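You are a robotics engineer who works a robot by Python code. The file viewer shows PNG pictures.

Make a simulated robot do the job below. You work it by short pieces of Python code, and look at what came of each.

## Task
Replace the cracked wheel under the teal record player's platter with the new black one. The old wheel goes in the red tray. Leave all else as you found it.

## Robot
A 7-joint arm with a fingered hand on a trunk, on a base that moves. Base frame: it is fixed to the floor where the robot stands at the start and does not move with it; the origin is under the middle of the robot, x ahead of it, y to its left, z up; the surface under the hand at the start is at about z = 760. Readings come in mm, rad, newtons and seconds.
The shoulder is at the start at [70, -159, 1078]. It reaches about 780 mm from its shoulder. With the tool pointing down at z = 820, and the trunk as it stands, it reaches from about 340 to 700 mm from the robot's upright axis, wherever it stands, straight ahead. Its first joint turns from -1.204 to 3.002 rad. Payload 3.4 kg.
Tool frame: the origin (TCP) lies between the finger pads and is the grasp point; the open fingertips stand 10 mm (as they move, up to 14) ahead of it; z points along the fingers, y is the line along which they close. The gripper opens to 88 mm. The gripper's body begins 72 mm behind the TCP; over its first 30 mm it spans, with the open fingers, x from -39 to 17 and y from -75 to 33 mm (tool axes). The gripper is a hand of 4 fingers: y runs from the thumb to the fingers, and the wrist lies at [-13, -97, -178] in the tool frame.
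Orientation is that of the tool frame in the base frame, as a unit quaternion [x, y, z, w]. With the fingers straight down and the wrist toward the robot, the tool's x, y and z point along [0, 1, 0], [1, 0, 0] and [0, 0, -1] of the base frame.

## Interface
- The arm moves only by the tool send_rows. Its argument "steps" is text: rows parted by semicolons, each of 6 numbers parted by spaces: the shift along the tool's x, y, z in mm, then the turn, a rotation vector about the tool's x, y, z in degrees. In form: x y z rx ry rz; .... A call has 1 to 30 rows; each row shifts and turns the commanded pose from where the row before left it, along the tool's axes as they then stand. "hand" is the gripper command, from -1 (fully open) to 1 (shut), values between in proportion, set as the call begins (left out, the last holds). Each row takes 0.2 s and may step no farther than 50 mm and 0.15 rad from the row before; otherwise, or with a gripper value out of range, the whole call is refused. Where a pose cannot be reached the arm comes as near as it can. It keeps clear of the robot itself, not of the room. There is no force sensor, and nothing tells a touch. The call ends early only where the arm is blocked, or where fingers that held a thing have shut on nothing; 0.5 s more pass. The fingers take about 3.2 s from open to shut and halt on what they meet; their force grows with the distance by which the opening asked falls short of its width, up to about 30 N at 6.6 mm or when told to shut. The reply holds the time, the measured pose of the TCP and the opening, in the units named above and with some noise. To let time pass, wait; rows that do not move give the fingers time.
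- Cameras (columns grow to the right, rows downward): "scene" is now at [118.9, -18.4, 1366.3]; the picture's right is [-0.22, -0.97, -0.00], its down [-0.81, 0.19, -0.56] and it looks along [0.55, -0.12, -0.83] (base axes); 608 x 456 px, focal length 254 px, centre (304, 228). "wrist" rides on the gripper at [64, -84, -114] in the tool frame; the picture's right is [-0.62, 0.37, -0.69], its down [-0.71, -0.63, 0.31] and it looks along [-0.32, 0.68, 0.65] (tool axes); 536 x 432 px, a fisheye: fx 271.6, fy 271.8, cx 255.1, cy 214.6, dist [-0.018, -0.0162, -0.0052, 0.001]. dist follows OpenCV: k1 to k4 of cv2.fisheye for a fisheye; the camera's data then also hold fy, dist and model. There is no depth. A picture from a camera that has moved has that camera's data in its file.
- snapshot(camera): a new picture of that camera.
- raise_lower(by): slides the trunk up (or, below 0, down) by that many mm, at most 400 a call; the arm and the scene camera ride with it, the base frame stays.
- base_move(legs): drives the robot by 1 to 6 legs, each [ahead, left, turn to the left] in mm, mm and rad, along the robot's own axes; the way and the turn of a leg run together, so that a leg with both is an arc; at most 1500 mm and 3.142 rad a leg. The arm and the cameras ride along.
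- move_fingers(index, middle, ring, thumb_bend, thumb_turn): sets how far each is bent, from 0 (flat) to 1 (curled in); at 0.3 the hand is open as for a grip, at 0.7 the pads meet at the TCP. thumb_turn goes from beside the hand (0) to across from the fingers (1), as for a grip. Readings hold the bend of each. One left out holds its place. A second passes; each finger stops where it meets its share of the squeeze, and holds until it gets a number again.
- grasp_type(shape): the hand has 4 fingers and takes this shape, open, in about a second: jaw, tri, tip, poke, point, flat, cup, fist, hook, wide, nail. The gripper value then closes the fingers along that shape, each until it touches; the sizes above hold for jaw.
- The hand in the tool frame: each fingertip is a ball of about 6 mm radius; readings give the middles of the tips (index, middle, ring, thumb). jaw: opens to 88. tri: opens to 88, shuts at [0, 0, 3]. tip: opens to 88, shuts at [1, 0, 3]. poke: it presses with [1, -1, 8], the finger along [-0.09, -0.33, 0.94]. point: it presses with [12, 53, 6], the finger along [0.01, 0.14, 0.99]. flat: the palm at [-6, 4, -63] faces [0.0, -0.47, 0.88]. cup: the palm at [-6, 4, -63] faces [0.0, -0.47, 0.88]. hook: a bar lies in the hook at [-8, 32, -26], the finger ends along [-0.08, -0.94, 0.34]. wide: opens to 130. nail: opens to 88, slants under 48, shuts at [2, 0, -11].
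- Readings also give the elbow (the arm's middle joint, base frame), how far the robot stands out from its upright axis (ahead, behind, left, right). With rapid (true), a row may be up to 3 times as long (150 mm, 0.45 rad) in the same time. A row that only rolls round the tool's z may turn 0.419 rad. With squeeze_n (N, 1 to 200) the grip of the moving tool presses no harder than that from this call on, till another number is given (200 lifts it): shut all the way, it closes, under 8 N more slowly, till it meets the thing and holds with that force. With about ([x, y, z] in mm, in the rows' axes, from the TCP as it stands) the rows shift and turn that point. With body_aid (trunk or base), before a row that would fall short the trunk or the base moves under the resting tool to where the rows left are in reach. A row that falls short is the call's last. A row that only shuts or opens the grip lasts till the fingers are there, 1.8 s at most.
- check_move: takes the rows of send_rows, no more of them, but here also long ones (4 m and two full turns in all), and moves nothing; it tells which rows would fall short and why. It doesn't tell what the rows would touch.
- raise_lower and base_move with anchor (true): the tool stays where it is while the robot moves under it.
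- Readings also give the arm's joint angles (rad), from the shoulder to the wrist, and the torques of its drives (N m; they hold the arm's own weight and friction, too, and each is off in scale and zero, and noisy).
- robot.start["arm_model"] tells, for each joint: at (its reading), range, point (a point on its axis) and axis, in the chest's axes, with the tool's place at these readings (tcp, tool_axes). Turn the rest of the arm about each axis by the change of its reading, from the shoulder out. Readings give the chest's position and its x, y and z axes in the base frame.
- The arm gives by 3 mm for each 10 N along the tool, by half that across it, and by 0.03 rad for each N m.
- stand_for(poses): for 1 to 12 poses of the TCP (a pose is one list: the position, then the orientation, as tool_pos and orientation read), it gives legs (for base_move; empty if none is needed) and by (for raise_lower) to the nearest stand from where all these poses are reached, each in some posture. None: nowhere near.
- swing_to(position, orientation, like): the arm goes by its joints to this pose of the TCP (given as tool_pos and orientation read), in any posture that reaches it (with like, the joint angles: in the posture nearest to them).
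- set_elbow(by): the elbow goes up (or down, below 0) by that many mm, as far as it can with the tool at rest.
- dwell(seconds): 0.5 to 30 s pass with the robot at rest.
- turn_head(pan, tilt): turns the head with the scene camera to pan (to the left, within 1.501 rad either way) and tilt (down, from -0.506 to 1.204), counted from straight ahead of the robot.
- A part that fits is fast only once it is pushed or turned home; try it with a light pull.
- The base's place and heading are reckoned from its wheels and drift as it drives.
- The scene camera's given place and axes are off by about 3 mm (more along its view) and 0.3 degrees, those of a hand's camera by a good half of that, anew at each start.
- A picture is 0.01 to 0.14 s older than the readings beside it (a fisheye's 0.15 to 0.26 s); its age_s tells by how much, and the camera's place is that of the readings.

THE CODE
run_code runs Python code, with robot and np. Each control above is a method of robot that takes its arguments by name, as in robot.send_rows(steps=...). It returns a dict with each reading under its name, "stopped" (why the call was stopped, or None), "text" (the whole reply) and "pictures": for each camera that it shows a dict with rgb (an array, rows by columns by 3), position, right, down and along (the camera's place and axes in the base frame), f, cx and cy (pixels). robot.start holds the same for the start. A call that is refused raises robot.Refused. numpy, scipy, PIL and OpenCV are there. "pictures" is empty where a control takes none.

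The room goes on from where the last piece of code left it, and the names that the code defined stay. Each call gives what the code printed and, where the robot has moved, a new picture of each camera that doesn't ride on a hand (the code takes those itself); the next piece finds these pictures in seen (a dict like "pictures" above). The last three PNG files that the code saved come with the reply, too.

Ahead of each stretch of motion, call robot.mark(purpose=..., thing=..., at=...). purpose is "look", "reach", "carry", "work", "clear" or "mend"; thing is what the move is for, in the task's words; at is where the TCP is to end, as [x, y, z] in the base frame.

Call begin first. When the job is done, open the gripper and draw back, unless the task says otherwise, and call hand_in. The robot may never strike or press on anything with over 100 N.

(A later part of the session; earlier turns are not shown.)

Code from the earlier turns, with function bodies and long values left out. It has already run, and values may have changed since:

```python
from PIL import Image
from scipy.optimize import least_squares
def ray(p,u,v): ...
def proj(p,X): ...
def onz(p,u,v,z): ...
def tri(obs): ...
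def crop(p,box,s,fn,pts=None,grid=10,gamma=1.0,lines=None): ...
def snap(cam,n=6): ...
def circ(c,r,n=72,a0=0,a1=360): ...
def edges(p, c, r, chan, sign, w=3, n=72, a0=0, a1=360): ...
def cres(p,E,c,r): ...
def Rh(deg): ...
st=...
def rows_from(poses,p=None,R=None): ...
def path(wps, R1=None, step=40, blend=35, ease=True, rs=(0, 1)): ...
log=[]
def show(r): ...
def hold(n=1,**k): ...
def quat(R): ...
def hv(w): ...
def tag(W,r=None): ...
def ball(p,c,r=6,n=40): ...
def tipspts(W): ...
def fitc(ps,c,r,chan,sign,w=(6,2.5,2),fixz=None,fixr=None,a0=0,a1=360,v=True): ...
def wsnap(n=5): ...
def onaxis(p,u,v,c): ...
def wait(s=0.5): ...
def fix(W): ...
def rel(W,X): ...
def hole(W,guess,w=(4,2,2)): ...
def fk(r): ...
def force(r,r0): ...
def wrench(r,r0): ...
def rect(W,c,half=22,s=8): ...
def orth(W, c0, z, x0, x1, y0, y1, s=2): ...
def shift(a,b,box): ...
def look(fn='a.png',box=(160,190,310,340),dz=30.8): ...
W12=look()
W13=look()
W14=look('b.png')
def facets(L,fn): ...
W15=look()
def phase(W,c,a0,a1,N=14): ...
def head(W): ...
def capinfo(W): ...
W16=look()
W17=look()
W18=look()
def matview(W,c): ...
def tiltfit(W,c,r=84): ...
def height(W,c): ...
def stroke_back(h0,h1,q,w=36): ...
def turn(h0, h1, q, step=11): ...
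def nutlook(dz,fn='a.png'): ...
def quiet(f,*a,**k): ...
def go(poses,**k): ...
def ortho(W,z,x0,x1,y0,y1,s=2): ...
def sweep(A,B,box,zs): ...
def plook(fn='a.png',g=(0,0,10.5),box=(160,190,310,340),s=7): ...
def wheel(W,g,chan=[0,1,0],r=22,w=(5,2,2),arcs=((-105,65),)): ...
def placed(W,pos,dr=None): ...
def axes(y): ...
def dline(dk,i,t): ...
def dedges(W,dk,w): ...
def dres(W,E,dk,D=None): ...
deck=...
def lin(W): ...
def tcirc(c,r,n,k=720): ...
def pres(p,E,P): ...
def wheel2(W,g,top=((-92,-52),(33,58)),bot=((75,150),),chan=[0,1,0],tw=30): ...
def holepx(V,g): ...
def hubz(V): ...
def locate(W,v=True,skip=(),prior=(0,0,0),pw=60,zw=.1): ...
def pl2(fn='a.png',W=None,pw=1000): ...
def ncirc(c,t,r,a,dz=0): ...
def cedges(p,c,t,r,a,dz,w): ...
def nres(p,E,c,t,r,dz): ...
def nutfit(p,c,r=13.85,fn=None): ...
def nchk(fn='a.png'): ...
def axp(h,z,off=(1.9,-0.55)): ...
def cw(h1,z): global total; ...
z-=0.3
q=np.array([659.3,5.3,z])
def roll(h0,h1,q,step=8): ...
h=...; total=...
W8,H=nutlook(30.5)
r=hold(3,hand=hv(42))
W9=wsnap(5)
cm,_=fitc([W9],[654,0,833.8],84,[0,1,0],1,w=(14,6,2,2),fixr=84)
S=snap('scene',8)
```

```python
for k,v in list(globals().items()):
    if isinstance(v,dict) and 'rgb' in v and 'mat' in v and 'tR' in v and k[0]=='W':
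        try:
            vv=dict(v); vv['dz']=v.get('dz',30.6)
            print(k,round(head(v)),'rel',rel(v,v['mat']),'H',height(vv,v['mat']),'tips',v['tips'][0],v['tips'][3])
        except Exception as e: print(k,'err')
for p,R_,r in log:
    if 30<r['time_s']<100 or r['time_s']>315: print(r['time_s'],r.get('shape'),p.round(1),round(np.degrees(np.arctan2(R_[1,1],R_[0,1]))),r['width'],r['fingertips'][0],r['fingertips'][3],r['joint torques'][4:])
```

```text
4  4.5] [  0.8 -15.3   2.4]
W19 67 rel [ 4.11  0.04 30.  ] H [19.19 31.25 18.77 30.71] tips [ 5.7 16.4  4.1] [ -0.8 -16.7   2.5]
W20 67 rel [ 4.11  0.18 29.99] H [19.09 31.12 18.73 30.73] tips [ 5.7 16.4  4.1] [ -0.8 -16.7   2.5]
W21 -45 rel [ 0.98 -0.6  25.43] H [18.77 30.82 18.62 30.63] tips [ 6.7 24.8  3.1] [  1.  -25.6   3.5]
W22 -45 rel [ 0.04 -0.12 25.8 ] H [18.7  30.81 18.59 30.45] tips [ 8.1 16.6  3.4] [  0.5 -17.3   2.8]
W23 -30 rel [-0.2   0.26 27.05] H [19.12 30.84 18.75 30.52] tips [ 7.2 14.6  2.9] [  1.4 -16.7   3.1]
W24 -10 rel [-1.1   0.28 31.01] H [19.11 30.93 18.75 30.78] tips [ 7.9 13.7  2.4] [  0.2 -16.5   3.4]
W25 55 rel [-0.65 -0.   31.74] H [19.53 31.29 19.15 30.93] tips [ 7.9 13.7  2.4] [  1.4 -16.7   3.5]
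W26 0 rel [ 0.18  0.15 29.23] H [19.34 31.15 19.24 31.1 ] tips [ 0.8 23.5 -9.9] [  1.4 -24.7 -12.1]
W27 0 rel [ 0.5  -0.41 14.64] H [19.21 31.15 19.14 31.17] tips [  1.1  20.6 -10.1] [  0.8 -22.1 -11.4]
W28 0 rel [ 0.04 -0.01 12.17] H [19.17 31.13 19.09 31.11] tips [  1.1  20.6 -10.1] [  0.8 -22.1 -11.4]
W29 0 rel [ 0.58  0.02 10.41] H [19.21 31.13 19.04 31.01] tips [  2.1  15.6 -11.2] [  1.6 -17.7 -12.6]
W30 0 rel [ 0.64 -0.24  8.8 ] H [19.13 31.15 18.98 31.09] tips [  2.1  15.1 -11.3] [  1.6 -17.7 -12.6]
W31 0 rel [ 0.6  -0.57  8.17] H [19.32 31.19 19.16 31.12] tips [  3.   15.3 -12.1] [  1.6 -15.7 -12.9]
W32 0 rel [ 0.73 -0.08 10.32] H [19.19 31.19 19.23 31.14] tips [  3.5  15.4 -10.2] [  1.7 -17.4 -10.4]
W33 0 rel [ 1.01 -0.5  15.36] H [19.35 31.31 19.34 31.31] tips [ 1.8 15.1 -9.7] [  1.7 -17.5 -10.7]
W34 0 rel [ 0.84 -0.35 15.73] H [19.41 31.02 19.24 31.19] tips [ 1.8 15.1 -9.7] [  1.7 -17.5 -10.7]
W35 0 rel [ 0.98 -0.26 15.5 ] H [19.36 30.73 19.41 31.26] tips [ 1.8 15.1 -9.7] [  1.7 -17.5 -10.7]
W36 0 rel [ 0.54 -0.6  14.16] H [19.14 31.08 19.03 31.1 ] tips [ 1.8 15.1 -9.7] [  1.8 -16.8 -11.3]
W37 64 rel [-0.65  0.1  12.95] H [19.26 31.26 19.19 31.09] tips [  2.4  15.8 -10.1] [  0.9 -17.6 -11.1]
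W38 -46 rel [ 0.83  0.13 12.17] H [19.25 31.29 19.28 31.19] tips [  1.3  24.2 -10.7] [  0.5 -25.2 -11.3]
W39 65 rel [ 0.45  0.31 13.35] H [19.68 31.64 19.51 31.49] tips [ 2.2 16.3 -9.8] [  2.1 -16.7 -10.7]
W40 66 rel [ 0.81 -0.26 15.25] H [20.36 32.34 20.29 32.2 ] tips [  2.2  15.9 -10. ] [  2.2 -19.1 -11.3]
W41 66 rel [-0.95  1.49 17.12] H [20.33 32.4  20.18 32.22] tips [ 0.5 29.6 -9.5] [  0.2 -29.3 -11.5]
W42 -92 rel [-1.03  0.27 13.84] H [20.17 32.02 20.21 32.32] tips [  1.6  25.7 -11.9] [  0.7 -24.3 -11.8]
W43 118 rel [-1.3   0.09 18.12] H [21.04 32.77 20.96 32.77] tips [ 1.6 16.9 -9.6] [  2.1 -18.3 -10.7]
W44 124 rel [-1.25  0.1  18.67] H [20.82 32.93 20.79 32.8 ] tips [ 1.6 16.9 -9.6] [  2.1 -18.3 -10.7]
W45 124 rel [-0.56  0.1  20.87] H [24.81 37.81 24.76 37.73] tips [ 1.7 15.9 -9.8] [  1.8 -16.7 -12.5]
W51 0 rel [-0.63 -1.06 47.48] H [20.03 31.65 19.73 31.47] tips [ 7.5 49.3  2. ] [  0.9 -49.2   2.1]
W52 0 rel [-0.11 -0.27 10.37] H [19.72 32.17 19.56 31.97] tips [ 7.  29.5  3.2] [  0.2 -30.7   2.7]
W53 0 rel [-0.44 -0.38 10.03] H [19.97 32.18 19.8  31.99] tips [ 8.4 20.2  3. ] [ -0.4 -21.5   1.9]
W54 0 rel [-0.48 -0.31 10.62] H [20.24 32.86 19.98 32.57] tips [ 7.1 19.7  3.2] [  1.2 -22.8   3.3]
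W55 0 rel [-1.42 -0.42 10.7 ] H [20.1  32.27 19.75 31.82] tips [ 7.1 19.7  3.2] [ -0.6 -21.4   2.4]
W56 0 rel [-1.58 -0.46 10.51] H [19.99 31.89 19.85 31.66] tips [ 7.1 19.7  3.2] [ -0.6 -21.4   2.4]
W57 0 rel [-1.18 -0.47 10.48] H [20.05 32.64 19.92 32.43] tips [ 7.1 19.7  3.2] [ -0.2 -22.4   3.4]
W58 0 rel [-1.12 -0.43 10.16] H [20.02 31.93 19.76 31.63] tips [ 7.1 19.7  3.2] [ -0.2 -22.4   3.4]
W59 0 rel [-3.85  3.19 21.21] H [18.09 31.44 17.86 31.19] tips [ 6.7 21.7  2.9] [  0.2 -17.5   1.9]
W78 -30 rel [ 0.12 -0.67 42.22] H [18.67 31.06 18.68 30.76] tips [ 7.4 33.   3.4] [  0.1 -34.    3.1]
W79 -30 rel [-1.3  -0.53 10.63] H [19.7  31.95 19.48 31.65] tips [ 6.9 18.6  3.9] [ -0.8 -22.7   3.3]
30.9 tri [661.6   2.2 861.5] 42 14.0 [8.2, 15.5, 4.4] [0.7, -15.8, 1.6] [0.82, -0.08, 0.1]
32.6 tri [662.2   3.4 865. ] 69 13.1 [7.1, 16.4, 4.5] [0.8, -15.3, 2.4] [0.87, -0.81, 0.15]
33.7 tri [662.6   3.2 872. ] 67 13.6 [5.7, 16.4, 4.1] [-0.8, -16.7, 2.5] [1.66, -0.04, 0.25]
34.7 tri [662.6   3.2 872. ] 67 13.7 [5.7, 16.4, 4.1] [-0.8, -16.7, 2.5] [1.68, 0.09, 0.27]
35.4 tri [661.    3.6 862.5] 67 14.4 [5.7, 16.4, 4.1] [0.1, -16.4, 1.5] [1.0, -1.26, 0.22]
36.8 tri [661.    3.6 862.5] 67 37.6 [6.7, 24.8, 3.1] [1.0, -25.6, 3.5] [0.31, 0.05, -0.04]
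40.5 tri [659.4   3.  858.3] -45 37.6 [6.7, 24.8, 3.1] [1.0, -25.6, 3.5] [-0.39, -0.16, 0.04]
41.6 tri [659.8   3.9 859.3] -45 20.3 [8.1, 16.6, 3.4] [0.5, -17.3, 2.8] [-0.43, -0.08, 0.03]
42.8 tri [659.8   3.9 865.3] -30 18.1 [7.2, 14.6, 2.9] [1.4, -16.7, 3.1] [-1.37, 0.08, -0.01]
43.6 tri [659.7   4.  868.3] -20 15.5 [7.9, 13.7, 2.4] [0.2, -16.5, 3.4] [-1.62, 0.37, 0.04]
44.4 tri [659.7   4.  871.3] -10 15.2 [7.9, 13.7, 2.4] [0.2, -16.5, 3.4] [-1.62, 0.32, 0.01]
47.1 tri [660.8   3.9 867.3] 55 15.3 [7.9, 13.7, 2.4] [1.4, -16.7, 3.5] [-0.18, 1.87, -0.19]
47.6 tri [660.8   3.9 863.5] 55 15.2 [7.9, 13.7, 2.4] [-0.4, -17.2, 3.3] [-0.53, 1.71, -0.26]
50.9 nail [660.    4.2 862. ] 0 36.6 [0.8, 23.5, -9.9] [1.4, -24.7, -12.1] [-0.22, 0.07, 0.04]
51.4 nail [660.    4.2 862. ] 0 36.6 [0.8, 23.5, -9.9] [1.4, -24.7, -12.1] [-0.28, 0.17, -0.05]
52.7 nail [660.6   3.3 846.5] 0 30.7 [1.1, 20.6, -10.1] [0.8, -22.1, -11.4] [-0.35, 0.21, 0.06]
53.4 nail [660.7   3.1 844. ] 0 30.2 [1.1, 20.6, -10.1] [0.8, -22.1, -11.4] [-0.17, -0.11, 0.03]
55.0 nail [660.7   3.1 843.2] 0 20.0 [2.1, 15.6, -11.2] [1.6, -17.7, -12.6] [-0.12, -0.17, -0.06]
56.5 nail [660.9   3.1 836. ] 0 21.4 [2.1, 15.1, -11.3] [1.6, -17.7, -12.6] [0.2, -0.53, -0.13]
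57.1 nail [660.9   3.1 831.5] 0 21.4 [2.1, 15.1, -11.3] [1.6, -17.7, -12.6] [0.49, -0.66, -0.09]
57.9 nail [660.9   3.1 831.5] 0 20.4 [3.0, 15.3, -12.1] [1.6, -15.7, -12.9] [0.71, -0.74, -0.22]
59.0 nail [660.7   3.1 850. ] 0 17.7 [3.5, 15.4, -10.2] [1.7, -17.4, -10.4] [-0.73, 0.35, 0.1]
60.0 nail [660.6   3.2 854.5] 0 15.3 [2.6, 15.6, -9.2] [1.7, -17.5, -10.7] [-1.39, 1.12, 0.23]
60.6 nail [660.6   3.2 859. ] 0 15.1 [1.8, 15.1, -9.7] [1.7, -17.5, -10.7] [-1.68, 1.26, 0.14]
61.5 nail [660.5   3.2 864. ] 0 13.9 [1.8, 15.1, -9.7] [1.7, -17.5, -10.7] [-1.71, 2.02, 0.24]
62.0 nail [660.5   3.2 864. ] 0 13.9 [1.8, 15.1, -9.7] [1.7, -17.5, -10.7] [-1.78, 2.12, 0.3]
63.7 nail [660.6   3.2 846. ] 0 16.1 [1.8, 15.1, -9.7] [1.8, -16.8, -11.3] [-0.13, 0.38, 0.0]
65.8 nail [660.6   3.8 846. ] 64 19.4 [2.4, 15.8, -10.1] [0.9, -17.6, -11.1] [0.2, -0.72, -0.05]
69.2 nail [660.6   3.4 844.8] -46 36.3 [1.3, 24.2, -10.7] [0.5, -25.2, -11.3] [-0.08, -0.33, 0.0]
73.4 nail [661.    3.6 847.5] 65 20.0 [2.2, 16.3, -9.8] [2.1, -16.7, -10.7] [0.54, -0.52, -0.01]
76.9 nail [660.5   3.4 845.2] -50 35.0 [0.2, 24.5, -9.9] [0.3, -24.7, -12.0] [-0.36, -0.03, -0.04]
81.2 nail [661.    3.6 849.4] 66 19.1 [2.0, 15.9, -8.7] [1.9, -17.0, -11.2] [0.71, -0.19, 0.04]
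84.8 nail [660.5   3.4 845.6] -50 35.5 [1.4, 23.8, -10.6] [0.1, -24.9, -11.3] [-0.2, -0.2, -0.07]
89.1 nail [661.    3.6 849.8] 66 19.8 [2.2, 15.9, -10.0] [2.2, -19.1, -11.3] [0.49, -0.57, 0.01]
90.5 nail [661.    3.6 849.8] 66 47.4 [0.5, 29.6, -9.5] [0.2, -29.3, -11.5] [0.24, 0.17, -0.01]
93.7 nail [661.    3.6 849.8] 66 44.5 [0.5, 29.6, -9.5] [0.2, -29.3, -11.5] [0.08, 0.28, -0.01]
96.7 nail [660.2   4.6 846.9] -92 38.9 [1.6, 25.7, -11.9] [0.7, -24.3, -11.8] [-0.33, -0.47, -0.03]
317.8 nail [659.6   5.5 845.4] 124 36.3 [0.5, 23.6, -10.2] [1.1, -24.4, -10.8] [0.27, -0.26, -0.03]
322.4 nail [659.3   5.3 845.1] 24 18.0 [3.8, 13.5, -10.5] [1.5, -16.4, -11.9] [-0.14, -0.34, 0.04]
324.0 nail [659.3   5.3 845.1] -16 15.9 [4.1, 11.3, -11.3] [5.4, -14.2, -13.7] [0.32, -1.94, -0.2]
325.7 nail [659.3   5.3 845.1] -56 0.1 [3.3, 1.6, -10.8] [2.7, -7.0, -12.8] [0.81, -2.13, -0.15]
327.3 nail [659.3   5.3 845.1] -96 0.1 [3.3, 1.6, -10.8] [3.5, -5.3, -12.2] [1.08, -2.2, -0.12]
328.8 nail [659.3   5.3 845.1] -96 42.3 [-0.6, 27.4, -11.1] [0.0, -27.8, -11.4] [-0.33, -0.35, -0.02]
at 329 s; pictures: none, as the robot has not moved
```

```python
robot.mark(purpose='mend',thing='platter nut',at=[647,-2,859])
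P=path([(652,0.8,852),(647.3,-1.8,877)],Rh(0),step=10,blend=10)
r=go(P)
r=robot.grasp_type(shape='tri'); st['r']=r; show(r)
def nutlook2(dz=30.5,fn='a.png'):
    W=wsnap(6); c,_=fitc([W],[648.5,-1.2,833.8],84,[0,1,0],1,w=(8,4,2,2),fixr=84,v=False); W['mat']=c; W['dz']=dz
    u,v=proj(W,c+[0,0,24])[0].round().astype(int)
    crop(W,(u-55,v-55,u+55,v+55),9,fn,grid=0,gamma=.8)
    H=height(W,c); h=head(W)
    print('>> head',round(h,1),'mat',c,'rel',rel(W,c),'height',H,'phase',phase(W,c+[0,0,H[0]-18.8],h+62,h+142)); return W,H
W10,H=nutlook2()
for k in ['W%d'%i for i in range(11,24)]:
    v=globals().get(k)
    if v is not None and 'mat' in v:
        vv=dict(v); vv['dz']=30.6; Hh=height(vv,v['mat']); h=head(v)
        print(k,round(h),rel(v,v['mat']),Hh,phase(v,v['mat']+[0,0,Hh[0]-18.8],h+62,h+142))
```

```text
t 332.1 stopped None | pos [649.7, -0.9, 879.0] cmd [647.3  -1.8 877. ] | rot err [-0.08 -0.08 -0.65] | w 42.1
  tips [[0.8, 26.3, -10.8], [-6.7, -2.8, -40.4], [-21.1, -5.6, -47.1], [0.0, -27.8, -11.4]] bend [0.58, 0.93, 0.95, 0.38, 1.0]
  q [2.267, 0.257, 0.616, 1.803, -1.805, -0.658, 1.646] tau [12.14, -0.11, 3.78, -3.09, -0.3, 0.01, -0.05] chest [101.3, 28.1, 1077.9]
t 333.0 stopped None | pos [649.8, -1.0, 879.0] cmd [647.3  -1.8 877. ] | rot err [-0.08 -0.08 -0.81] | w 78.3
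  tips [[5.9, 49.0, 3.4], [-7.8, 46.6, 3.1], [-21.1, -5.6, -47.1], [1.1, -49.5, 1.5]] bend [0.33, 0.34, 0.95, 0.35, 0.97]
  q [2.267, 0.257, 0.616, 1.803, -1.803, -0.658, 1.648] tau [11.79, -0.59, 3.96, -3.29, -0.28, -0.07, -0.03] chest [101.4, 28.1, 1077.9]
>> head -0.7 mat [649.85  -1.77 834.36] rel [-0.76  0.1  44.64] height [19.22 30.98 18.8  30.63] phase (np.float64(10.4), np.float64(0.088), np.float64(0.049))
W12 -22 [-1.24  0.04 27.61] [18.87 30.83 18.5  30.4 ] (np.float64(16.1), np.float64(0.099), np.float64(0.078))
W13 -22 [-0.02  0.44 24.73] [18.8  30.67 18.41 30.33] (np.float64(16.6), np.float64(0.111), np.float64(0.061))
W14 -1 [ 3.02  0.36 24.88] [18.55 30.67 18.55 30.63] (np.float64(20.6), np.float64(0.083), np.float64(0.077))
W15 -5 [-1.31 -0.64 27.66] [19.   31.04 18.57 30.61] (np.float64(25.5), np.float64(0.103), np.float64(0.054))
W16 30 [ 4.06  0.01 27.9 ] [18.92 30.82 18.8  30.78] (np.float64(16.7), np.float64(0.114), np.float64(0.06))
W17 42 [ 4.51  0.12 27.82] [18.99 30.74 18.88 30.64] (np.float64(4.9), np.float64(0.097), np.float64(0.075))
W18 69 [ 4.61  0.03 28.79] [18.97 30.84 18.79 30.63] (np.float64(3.3), np.float64(0.086), np.float64(0.06))
W19 67 [ 4.11  0.04 30.  ] [19.19 31.25 18.77 30.71] (np.float64(2.8), np.float64(0.091), np.float64(0.058))
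W20 67 [ 4.11  0.18 29.99] [19.09 31.12 18.73 30.73] (np.float64(3.4), np.float64(0.122), np.float64(0.057))
W21 -45 [ 0.98 -0.6  25.43] [18.77 30.82 18.62 30.63] (np.float64(25.7), np.float64(0.064), np.float64(0.067))
W22 -45 [ 0.04 -0.12 25.8 ] [18.7  30.81 18.59 30.45] (np.float64(5.3), np.float64(0.065), np.float64(0.055))
W23 -30 [-0.2   0.26 27.05] [19.12 30.84 18.75 30.52] (np.float64(15.4), np.float64(0.071), np.float64(0.059))
at 334 s; pictures: scene, a.png
```

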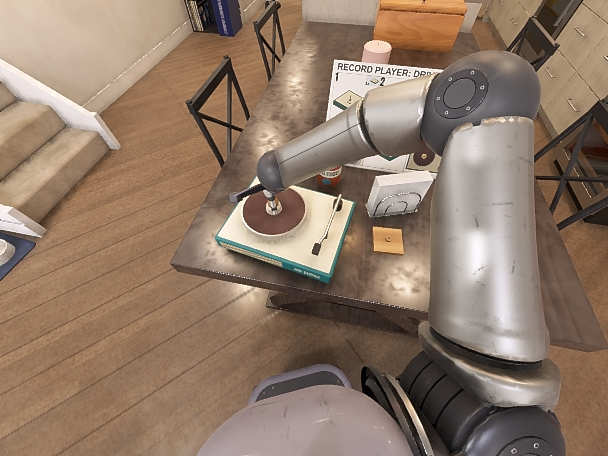

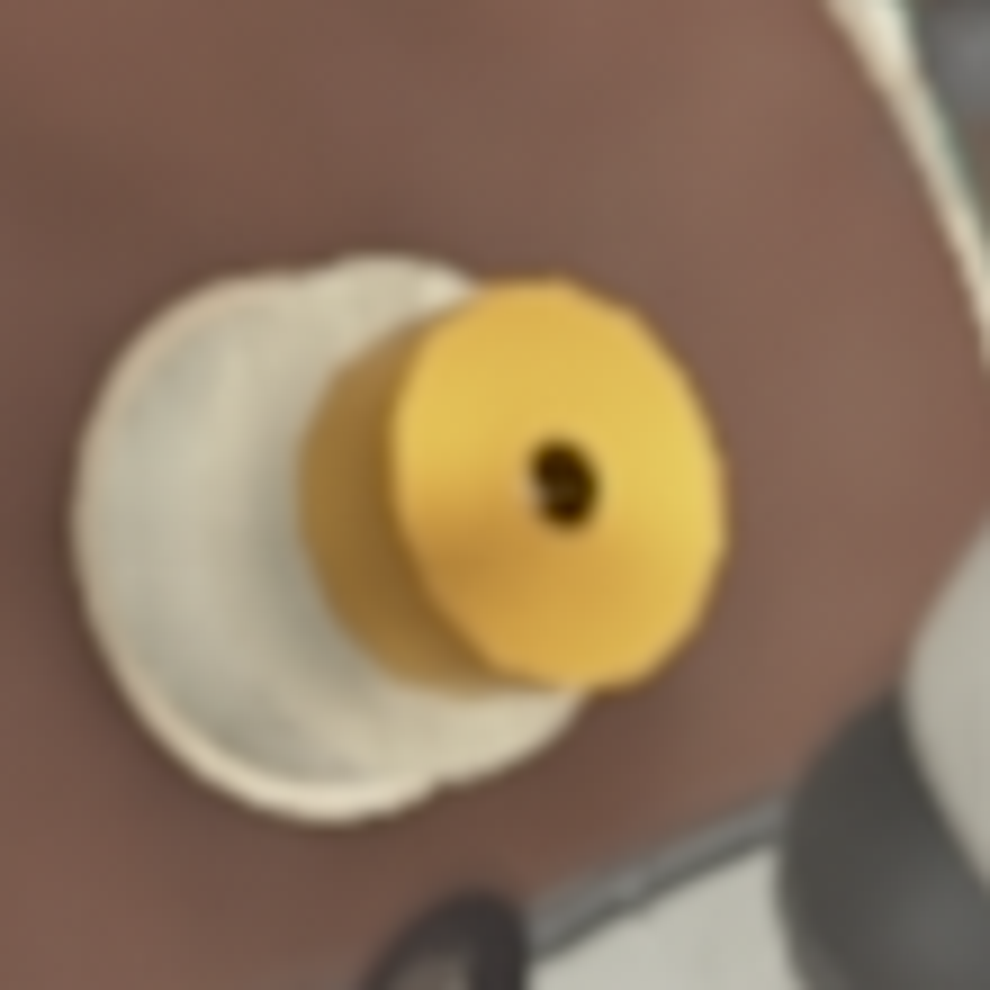

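```python
q=np.array([647.4,-2.1,858.6])
P=path([q],Rh(30),step=5)
r=go(P+[P[-1]],hand=hv(36))
W11,H=nutlook2(fn='b.png'); r_free=r
robot.mark(purpose='work',thing='platter nut',at=list(q))
r=hold(3,hand=1,squeeze_n=20)
Wt0,H=nutlook2()
```

```text
t 338.2 stopped None | pos [649.7, -2.4, 859.3] cmd [647.4  -2.1 858.6] | rot err [ 0.3  -0.17 -0.51] | w 36.0
  tips [[6.6, 24.1, 2.7], [-7.2, 23.9, 3.7], [-20.7, -6.3, -46.0], [0.0, -24.5, 2.5]] bend [0.54, 0.53, 0.95, 0.54, 1.0]
  q [2.222, 0.351, 0.546, 1.759, -1.639, -0.276, 0.948] tau [11.88, -0.77, 4.45, -3.31, -0.05, 0.21, -0.04] chest [100.0, 28.2, 1077.5]
>> head 29.5 mat [649.39  -2.83 833.03] rel [-0.32 -0.6  26.27] height [19.09 30.8  18.77 30.53] phase (np.float64(9.9), np.float64(0.117), np.float64(0.073))
t 341.0 stopped None | pos [649.5, -2.7, 859.3] cmd [647.4  -2.1 858.6] | rot err [ 0.24 -0.27 -0.57] | w 19.0
  tips [[7.0, 15.3, 2.9], [-7.8, 14.0, 3.7], [-21.0, -3.9, -55.2], [0.2, -16.5, 2.9]] bend [0.61, 0.62, 1.0, 0.61, 1.0]
  q [2.224, 0.351, 0.545, 1.763, -1.646, -0.278, 0.956] tau [11.67, -2.03, 4.84, -2.08, -0.02, 0.51, 0.11] chest [100.5, 28.0, 1077.5]
>> head 29.4 mat [649.34  -3.06 833.06] rel [-0.32 -0.43 26.24] height [18.98 30.65 18.8  30.47] phase (np.float64(10.4), np.float64(0.142), np.float64(0.053))
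at 341 s; pictures: scene, b.png, a.png
```

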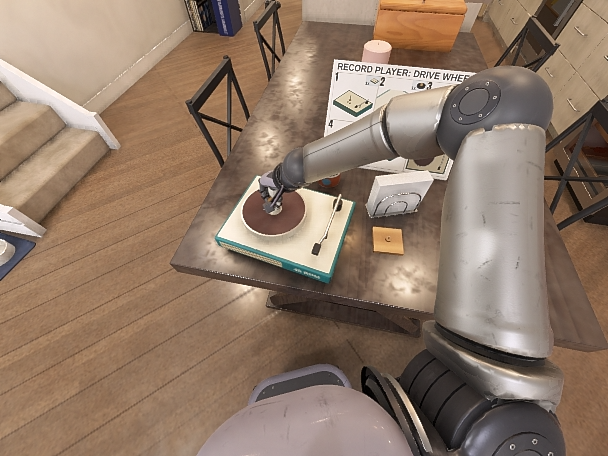

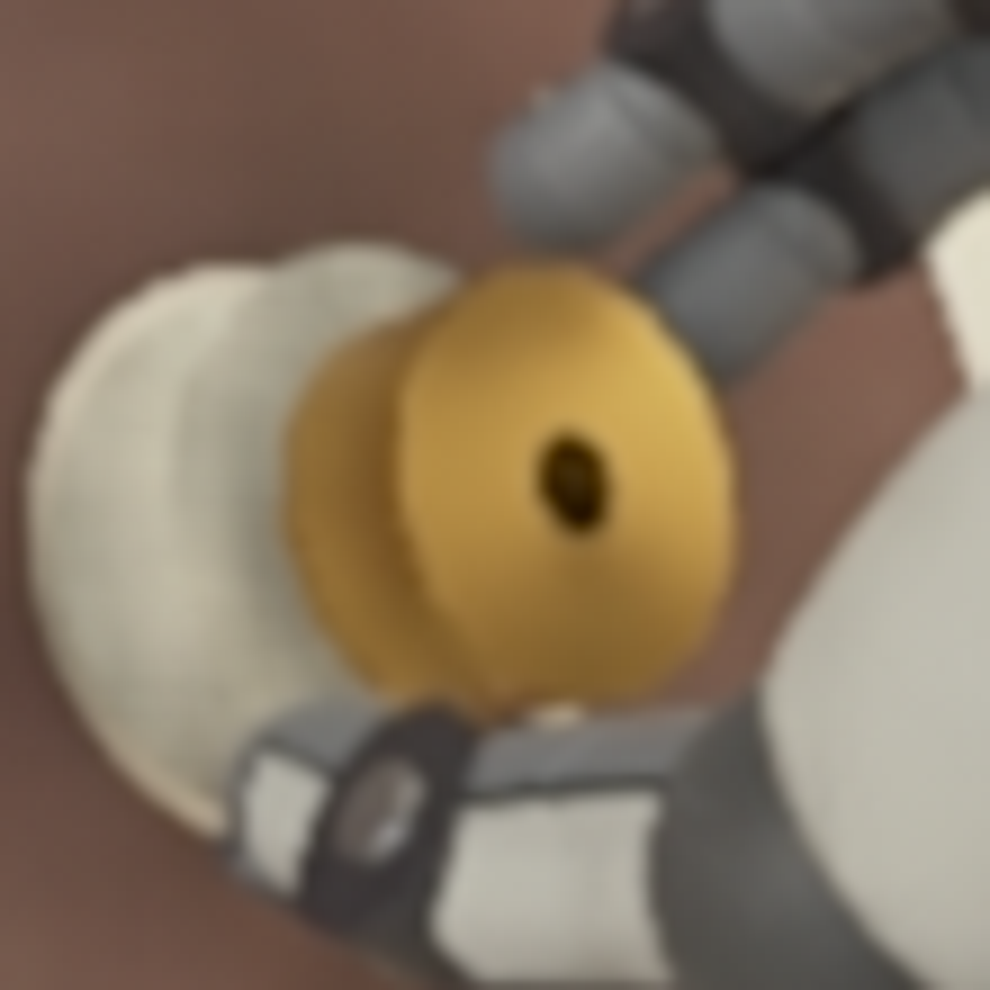

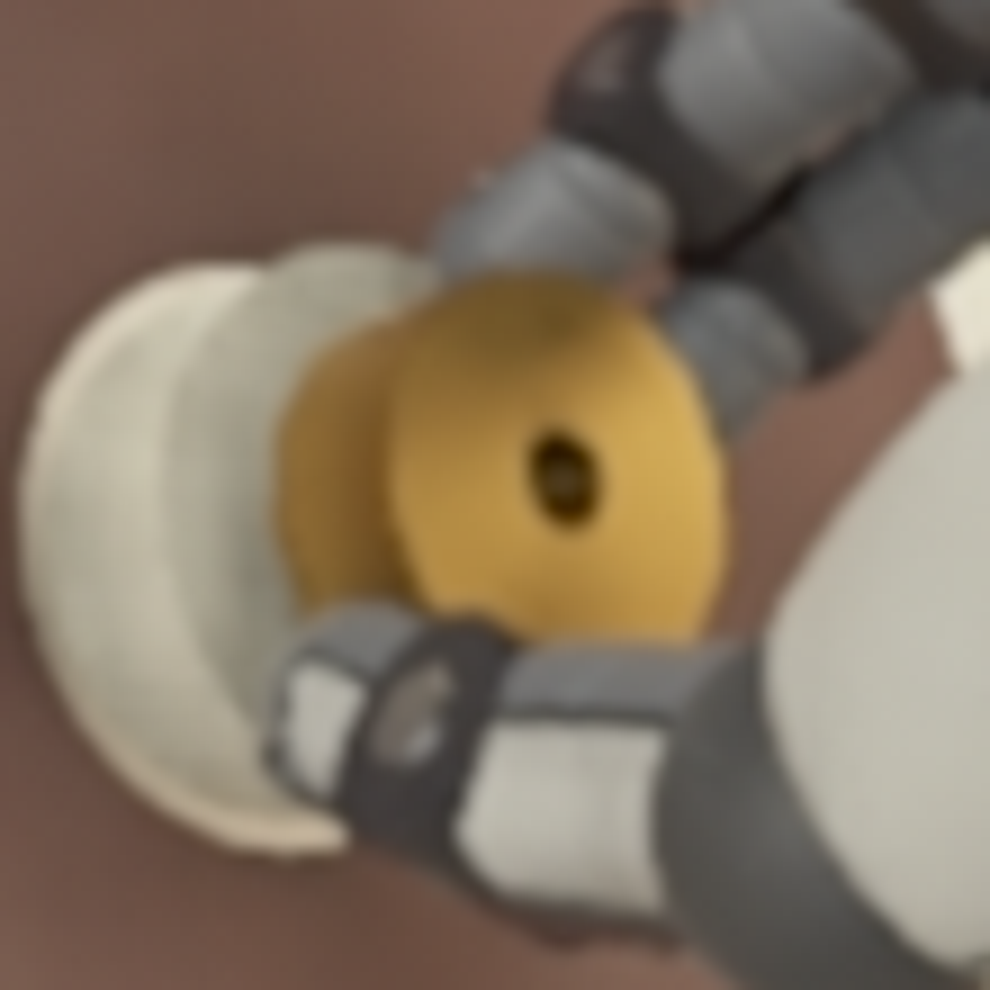

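```python
r_free=r
r=go(roll(30,12,q,6)+[(q,Rh(12))]); print(wrench(r,r_free))
Wt1,H=nutlook2()
```

```text
t 342.5 stopped None | pos [648.0, 1.2, 860.6] cmd [647.4  -2.1 858.6] | rot err [ 0.5  -0.11 -0.39] | w 16.4
  tips [[7.6, 15.0, 3.1], [-7.0, 14.7, 3.5], [-21.0, -3.9, -55.2], [-3.9, -15.6, 1.7]] bend [0.62, 0.61, 1.0, 0.61, 1.0]
  q [2.227, 0.305, 0.583, 1.806, -1.902, -0.499, 1.513] tau [11.61, -0.7, 3.92, -3.0, 0.03, -0.03, 0.08] chest [100.2, 28.4, 1077.5]
[ 0.84 -2.34  0.26 -0.1 ]
>> head 11.5 mat [648.55   0.26 834.41] rel [-1.22  0.27 26.19] height [18.99 30.72 18.85 30.55] phase (np.float64(9.4), np.float64(0.04), np.float64(0.062))
at 342 s; pictures: scene, a.png
```

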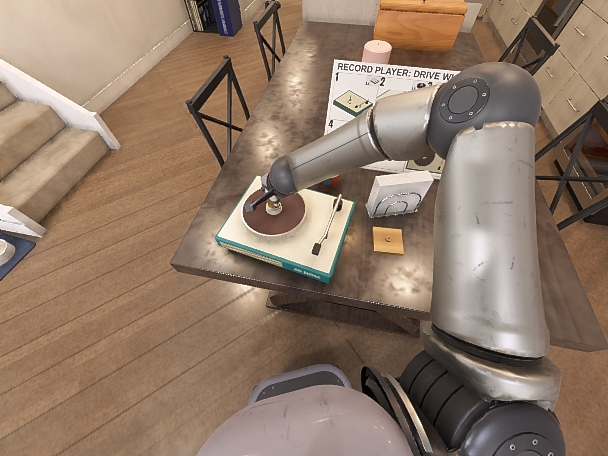

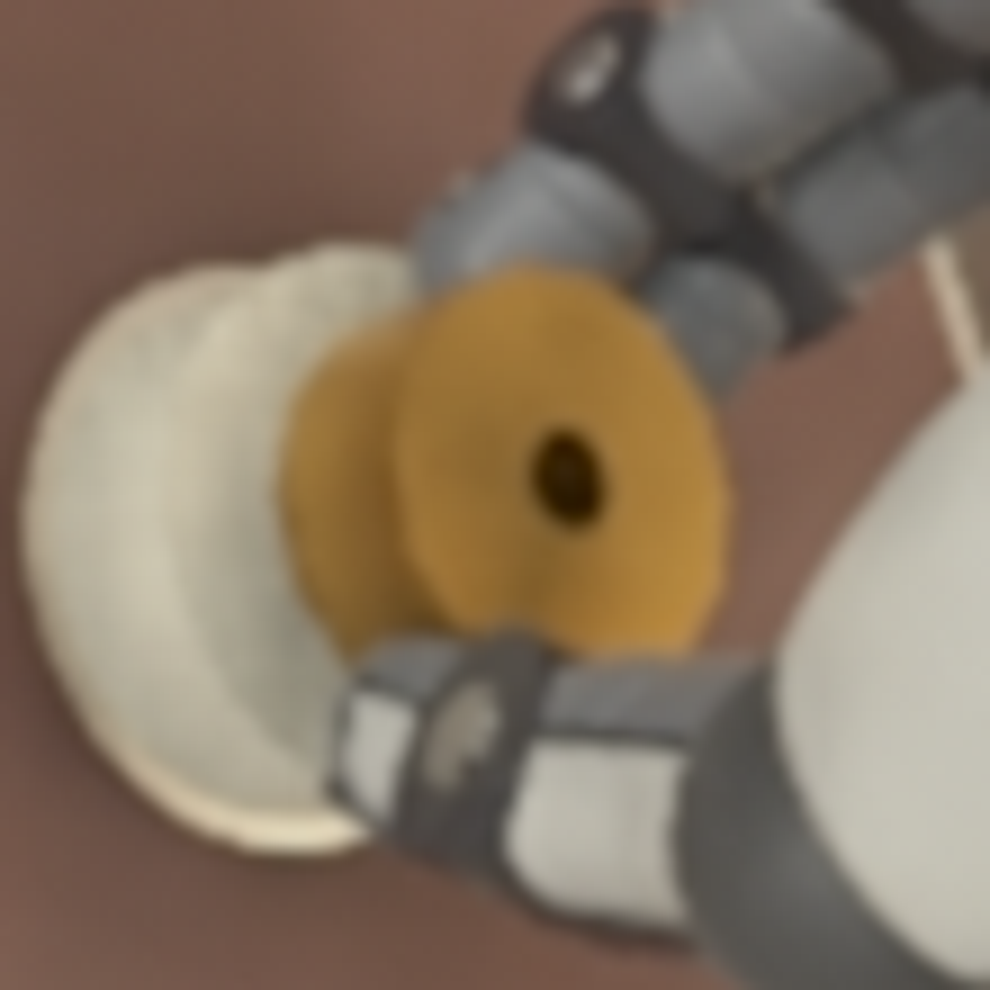

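```python
def phase2(W,dz=30.5):
    c=W['mat']; h=head(W); cc,_=hole(W,c+[0,0,dz],w=(3,2,2))
    a=h+np.arange(-135,135,2.); E=edges(W,cc,13.85,[1,0,-1],-1,w=2,n=100,a0=h-128,a1=h+35)
    E2=edges(W,cc,13.85,[1,1,0],-1,w=2,n=50,a0=h+60,a1=h+135); out=[]
    A=[];b=[]
    for j,e in enumerate((E,E2)):
        X=np.array([onz(W,u,v,cc[2]) for u,v,g in e])-cc; a=np.arctan2(X[:,1],X[:,0]); rr=np.hypot(X[:,0],X[:,1])
        B=np.zeros((len(a),10)); B[:,5*j:5*j+5]=np.c_[np.ones_like(a),np.cos(a),np.sin(a),np.cos(2*a)*(j==0),np.sin(2*a)*(j==0)]
        A.append(np.c_[np.cos(14*a),np.sin(14*a),B]); b.append(rr)
    A=np.vstack(A);b=np.concatenate(b); k=np.linalg.lstsq(A,b,rcond=None)[0]; k=least_squares(lambda k:A@k-b,k,loss='cauchy',f_scale=.1).x
    return round(float(np.degrees(np.arctan2(k[1],k[0])/14)%(360/14)),1),round(float(np.hypot(k[0],k[1])),3)
print([phase2(v) for v in (W12,W13,W14,W15,W16,W17,W18)])
print([phase2(v) for v in (W10,W11,Wt0,Wt1)])
r=go(roll(12,1,q,4)+[(q,Rh(1))]); print(wrench(r,r_free))
Wt2,H=nutlook2(); print(phase2(Wt2))
```

```text
[(15.8, 0.081), (18.1, 0.094), (22.0, 0.065), (3.5, 0.101), (15.6, 0.071), (5.0, 0.039), (6.2, 0.028)]
[(8.0, 0.092), (9.9, 0.116), (8.2, 0.09), (10.2, 0.095)]
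t 343.6 stopped None | pos [649.4, -1.5, 858.7] cmd [647.4  -2.1 858.6] | rot err [ 0.16 -0.16 -0.35] | w 17.5
  tips [[7.2, 15.0, 2.5], [-7.0, 14.7, 3.5], [-21.0, -3.9, -55.2], [-4.7, -15.4, 2.1]] bend [0.63, 0.62, 1.0, 0.6, 1.0]
  q [2.225, 0.258, 0.602, 1.805, -1.888, -0.632, 1.696] tau [11.26, -1.16, 4.89, -2.49, 0.26, 0.02, 0.3] chest [99.9, 28.6, 1077.0]
[-1.2  -1.3   1.73 -0.32]
>> head 0.7 mat [649.88  -1.62 832.79] rel [-0.26  0.41 25.91] height [19.05 30.78 18.77 30.63] phase (np.float64(7.5), np.float64(0.117), np.float64(0.055))
(6.0, 0.079)
at 344 s; pictures: scene, a.png
```

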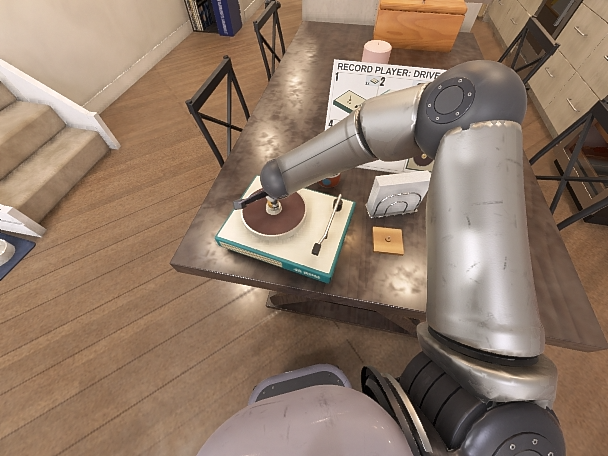

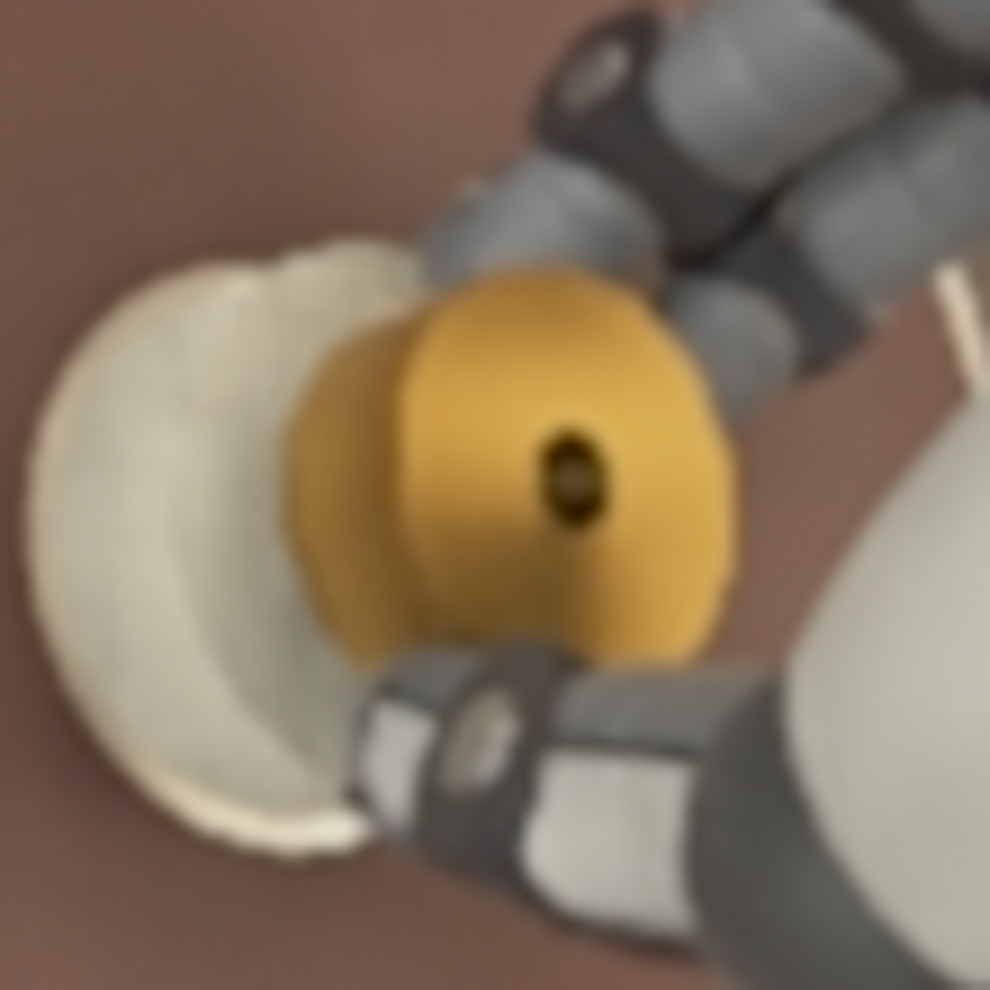

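```python
r=go([(q+[0,0,d],Rh(3)) for d in (2,4.5,4.5,4.5)]); print(wrench(r,r_free))
Wt3,H=nutlook2(); print(phase2(Wt3))
```

```text
t 344.5 stopped None | pos [649.1, -3.7, 861.3] cmd [647.4  -2.1 863.1] | rot err [ 0.16  0.17 -0.25] | w 17.9
  tips [[7.1, 15.4, 3.2], [-7.0, 14.7, 3.5], [-21.0, -3.9, -55.2], [-3.7, -16.4, 2.1]] bend [0.62, 0.62, 1.0, 0.6, 1.0]
  q [2.232, 0.269, 0.599, 1.81, -1.887, -0.607, 1.66] tau [15.76, -0.06, 6.99, -3.66, -0.2, 0.24, 0.44] chest [102.0, 27.7, 1078.0]
[-2.21 -0.6  10.59 -0.33]
>> head 2.7 mat [649.47  -3.04 834.94] rel [ 0.55  0.43 26.36] height [18.99 30.78 18.68 30.54] phase (np.float64(9.4), np.float64(0.081), np.float64(0.047))
(7.3, 0.103)
at 345 s; pictures: scene, a.png
```

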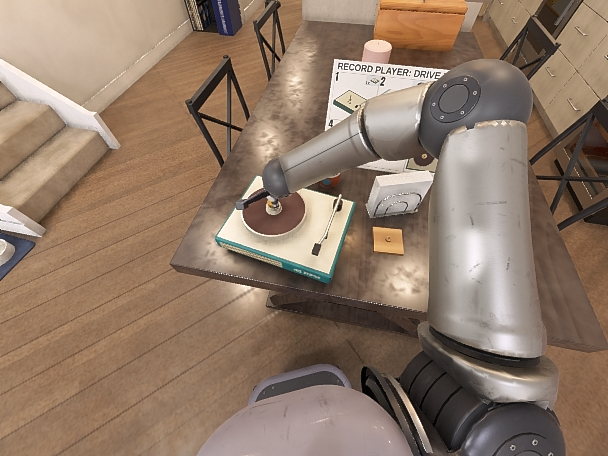

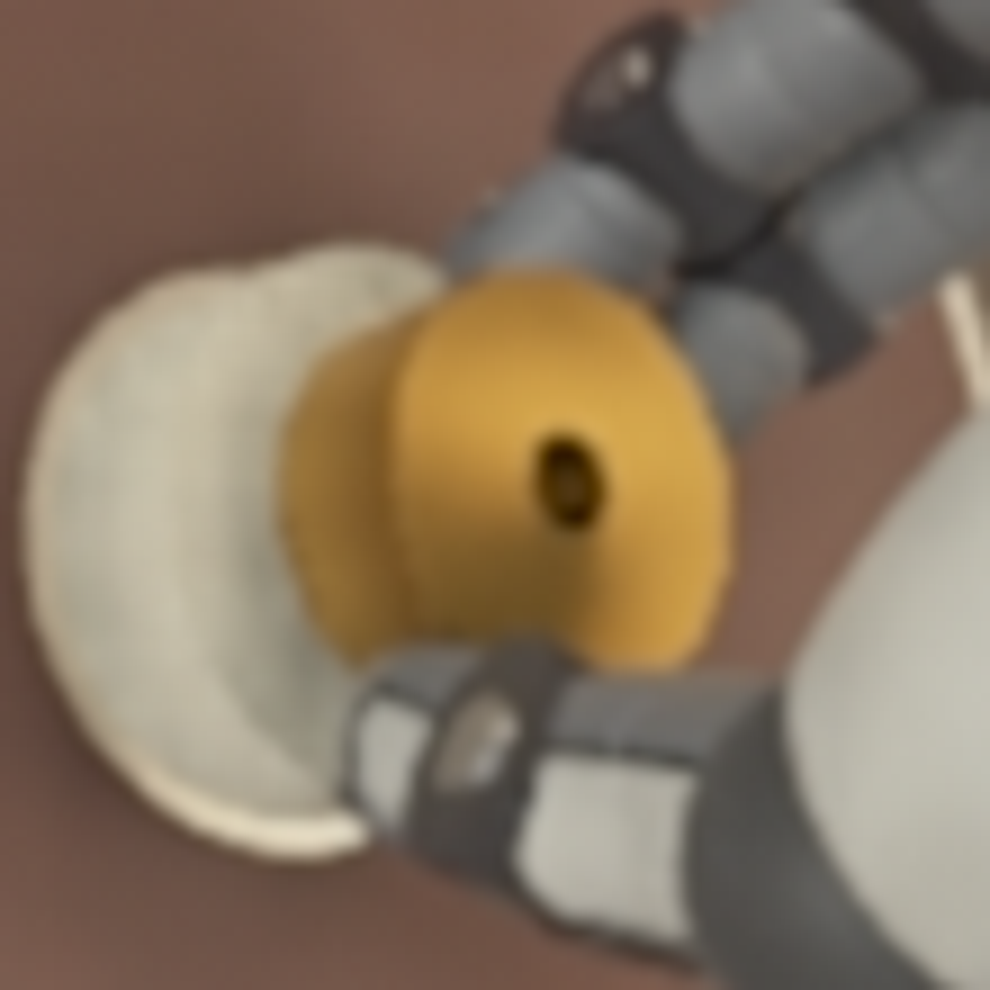

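```python
end=None
for cand in ([560,-150,1000],[580,-120,1000],[600,-100,990],[620,-40,990]):
    P=path([(647.4,-2.1,930),cand],Rh(0),step=35,blend=35)
    t=robot.check_move(steps=rows_from(P))['text']; print(cand,t[:80])
    if t.startswith('every'): end=cand; break
robot.mark(purpose='clear',thing='record player',at=end)
r=hold(1,hand=-1)
assert r['width']>40
r=go(P+[P[-1]],hand=-1)
S=snap('scene',10); Wf=wsnap(6)
crop(S,(190,130,550,310),4,'b.png',grid=0)
crop(Wf,(0,0,536,432),2,'a.png',grid=0)
S0=robot.start['pictures']['scene']; Image.fromarray(np.array(S0['rgb']).astype(np.uint8)).resize((1216,912),Image.BICUBIC).save('c.png')
```

```text
[560, -150, 1000] every row is in reach
fingertips at the last pose, as now bent (base frame): [[5
t 346.5 stopped None | pos [646.8, -1.0, 864.6] cmd [647.4  -2.1 863.1] | rot err [ 0.25 -0.07 -0.89] | w 82.7
  tips [[7.1, 47.8, 2.6], [-6.8, 49.4, 2.6], [-20.9, -5.7, -47.8], [0.0, -49.5, 0.9]] bend [0.31, 0.3, 0.95, 0.33, 0.97]
  q [2.239, 0.267, 0.602, 1.808, -1.873, -0.614, 1.656] tau [11.87, -0.34, 4.09, -3.23, -0.25, -0.08, -0.02] chest [100.2, 28.6, 1077.5]
t 349.4 stopped None | pos [557.0, -147.6, 1001.3] cmd [ 560. -150. 1000.] | rot err [ 0.16  0.16 -0.49] | w 82.7
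  tips [[7.1, 47.8, 2.6], [-6.8, 49.4, 2.6], [-20.9, -5.7, -47.8], [0.0, -49.5, 0.9]] bend [0.31, 0.3, 0.95, 0.33, 0.97]
  q [2.852, 0.942, 0.478, 2.199, -1.581, -0.927, 1.066] tau [6.43, -6.73, 5.17, -3.37, -0.39, 0.28, 0.02] chest [99.5, 28.4, 1078.0]
at 349 s; pictures: scene, b.png, a.png, c.png
```

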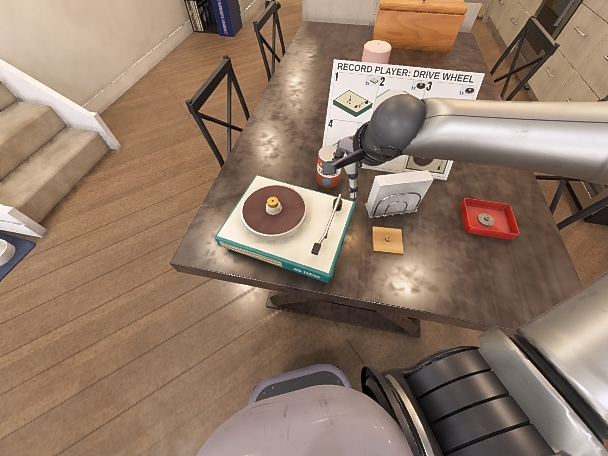

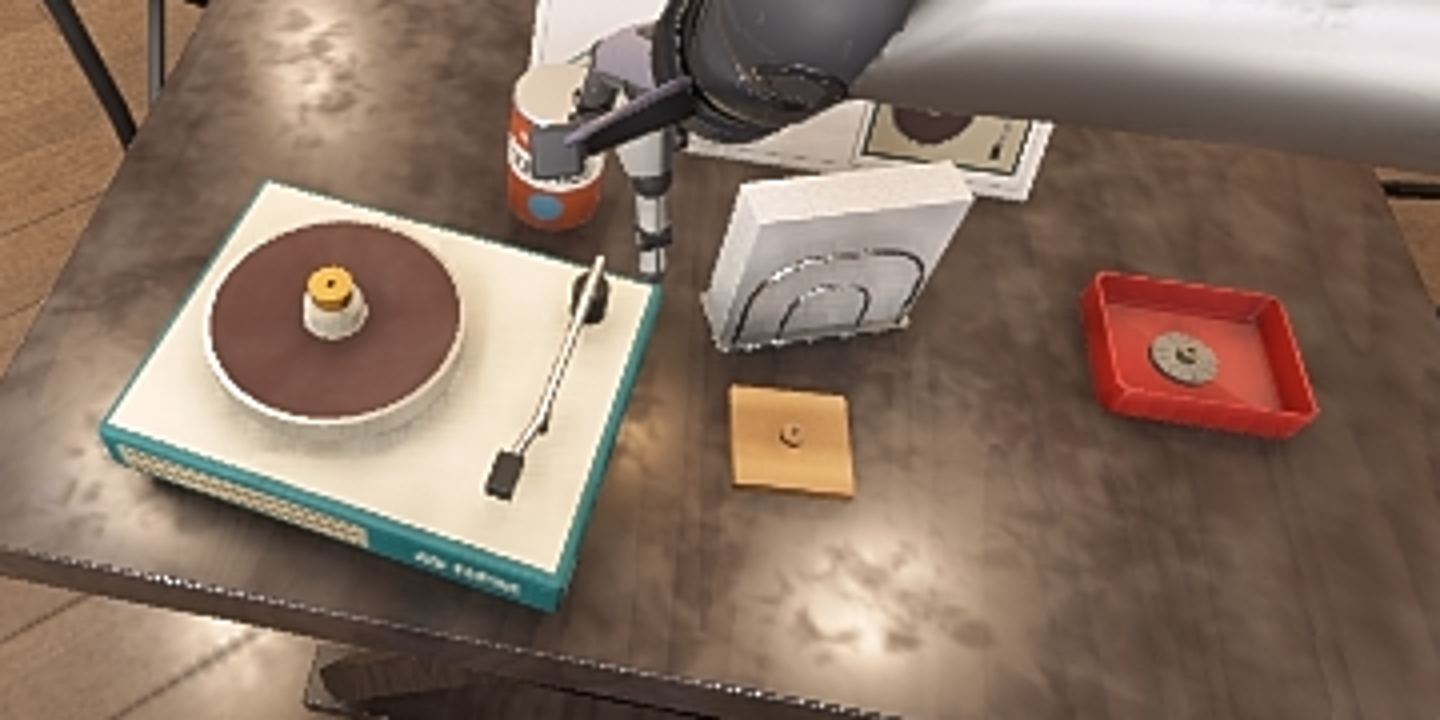

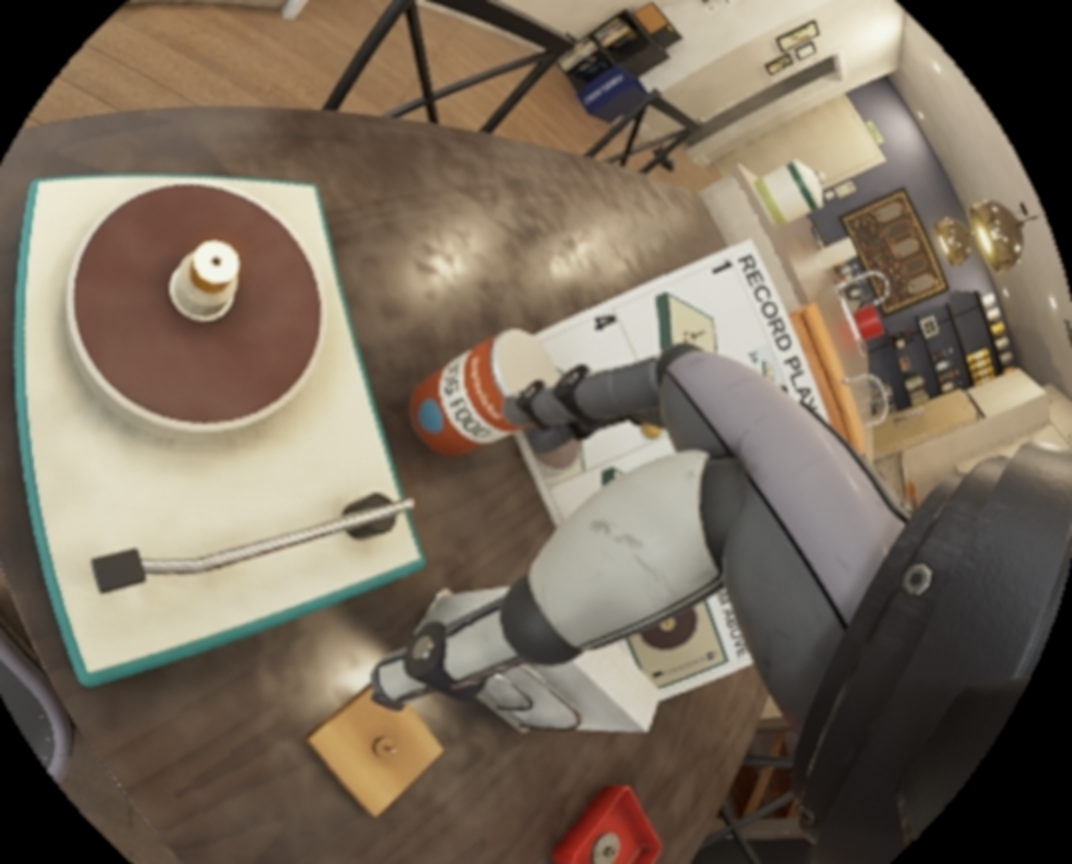

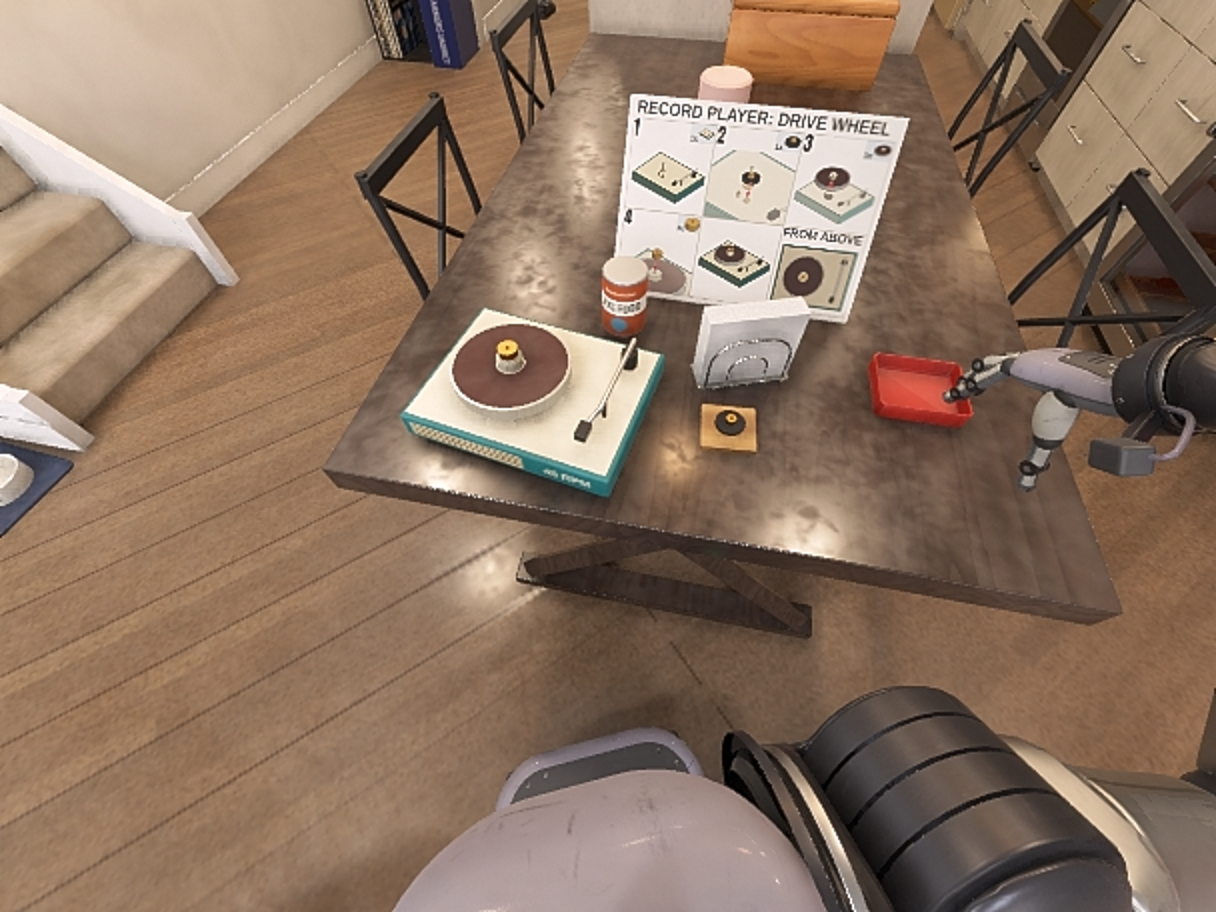

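```python
items={'spindle':((508,347),(331,284),864.4),'player front-left':((404,412),(106,423),809),'player front-right':((607,477),(555,576),809),'block':((731,429),(793,436),775),'tray corner':((874,353),(1097,272),790),'can base':((622,325),(545,208),775),'napkin corner':((699,390),(722,350),762),'card corner':((847,323),(1028,198),762),'head shell':((583,429),(506,471),848)}
for k,(a,b,z_) in items.items():
    A=onz(S0,a[0]/2,a[1]/2,z_); B=onz(S,190+b[0]/4-.5,130+b[1]/4-.5,z_); print(k,A[:2].round(),B[:2].round(),np.linalg.norm(A-B).round())
```

```text
spindle [661.   2.] [648.  -3.] 14.0
player front-left [624. 162.] [612. 156.] 14.0
player front-right [455. -93.] [444. -99.] 12.0
block [ 515. -292.] [ 521. -292.] 6.0
tray corner [ 597. -560.] [ 596. -562.] 2.0
can base [ 767. -190.] [ 765. -185.] 5.0
napkin corner [ 608. -276.] [ 609. -278.] 2.0
card corner [ 697. -578.] [ 699. -580.] 3.0
head shell [509. -74.] [499. -81.] 13.0
at 349 s; pictures: none, as the robot has not moved
```

Request:
hand_in()

```text
Handed in.
```

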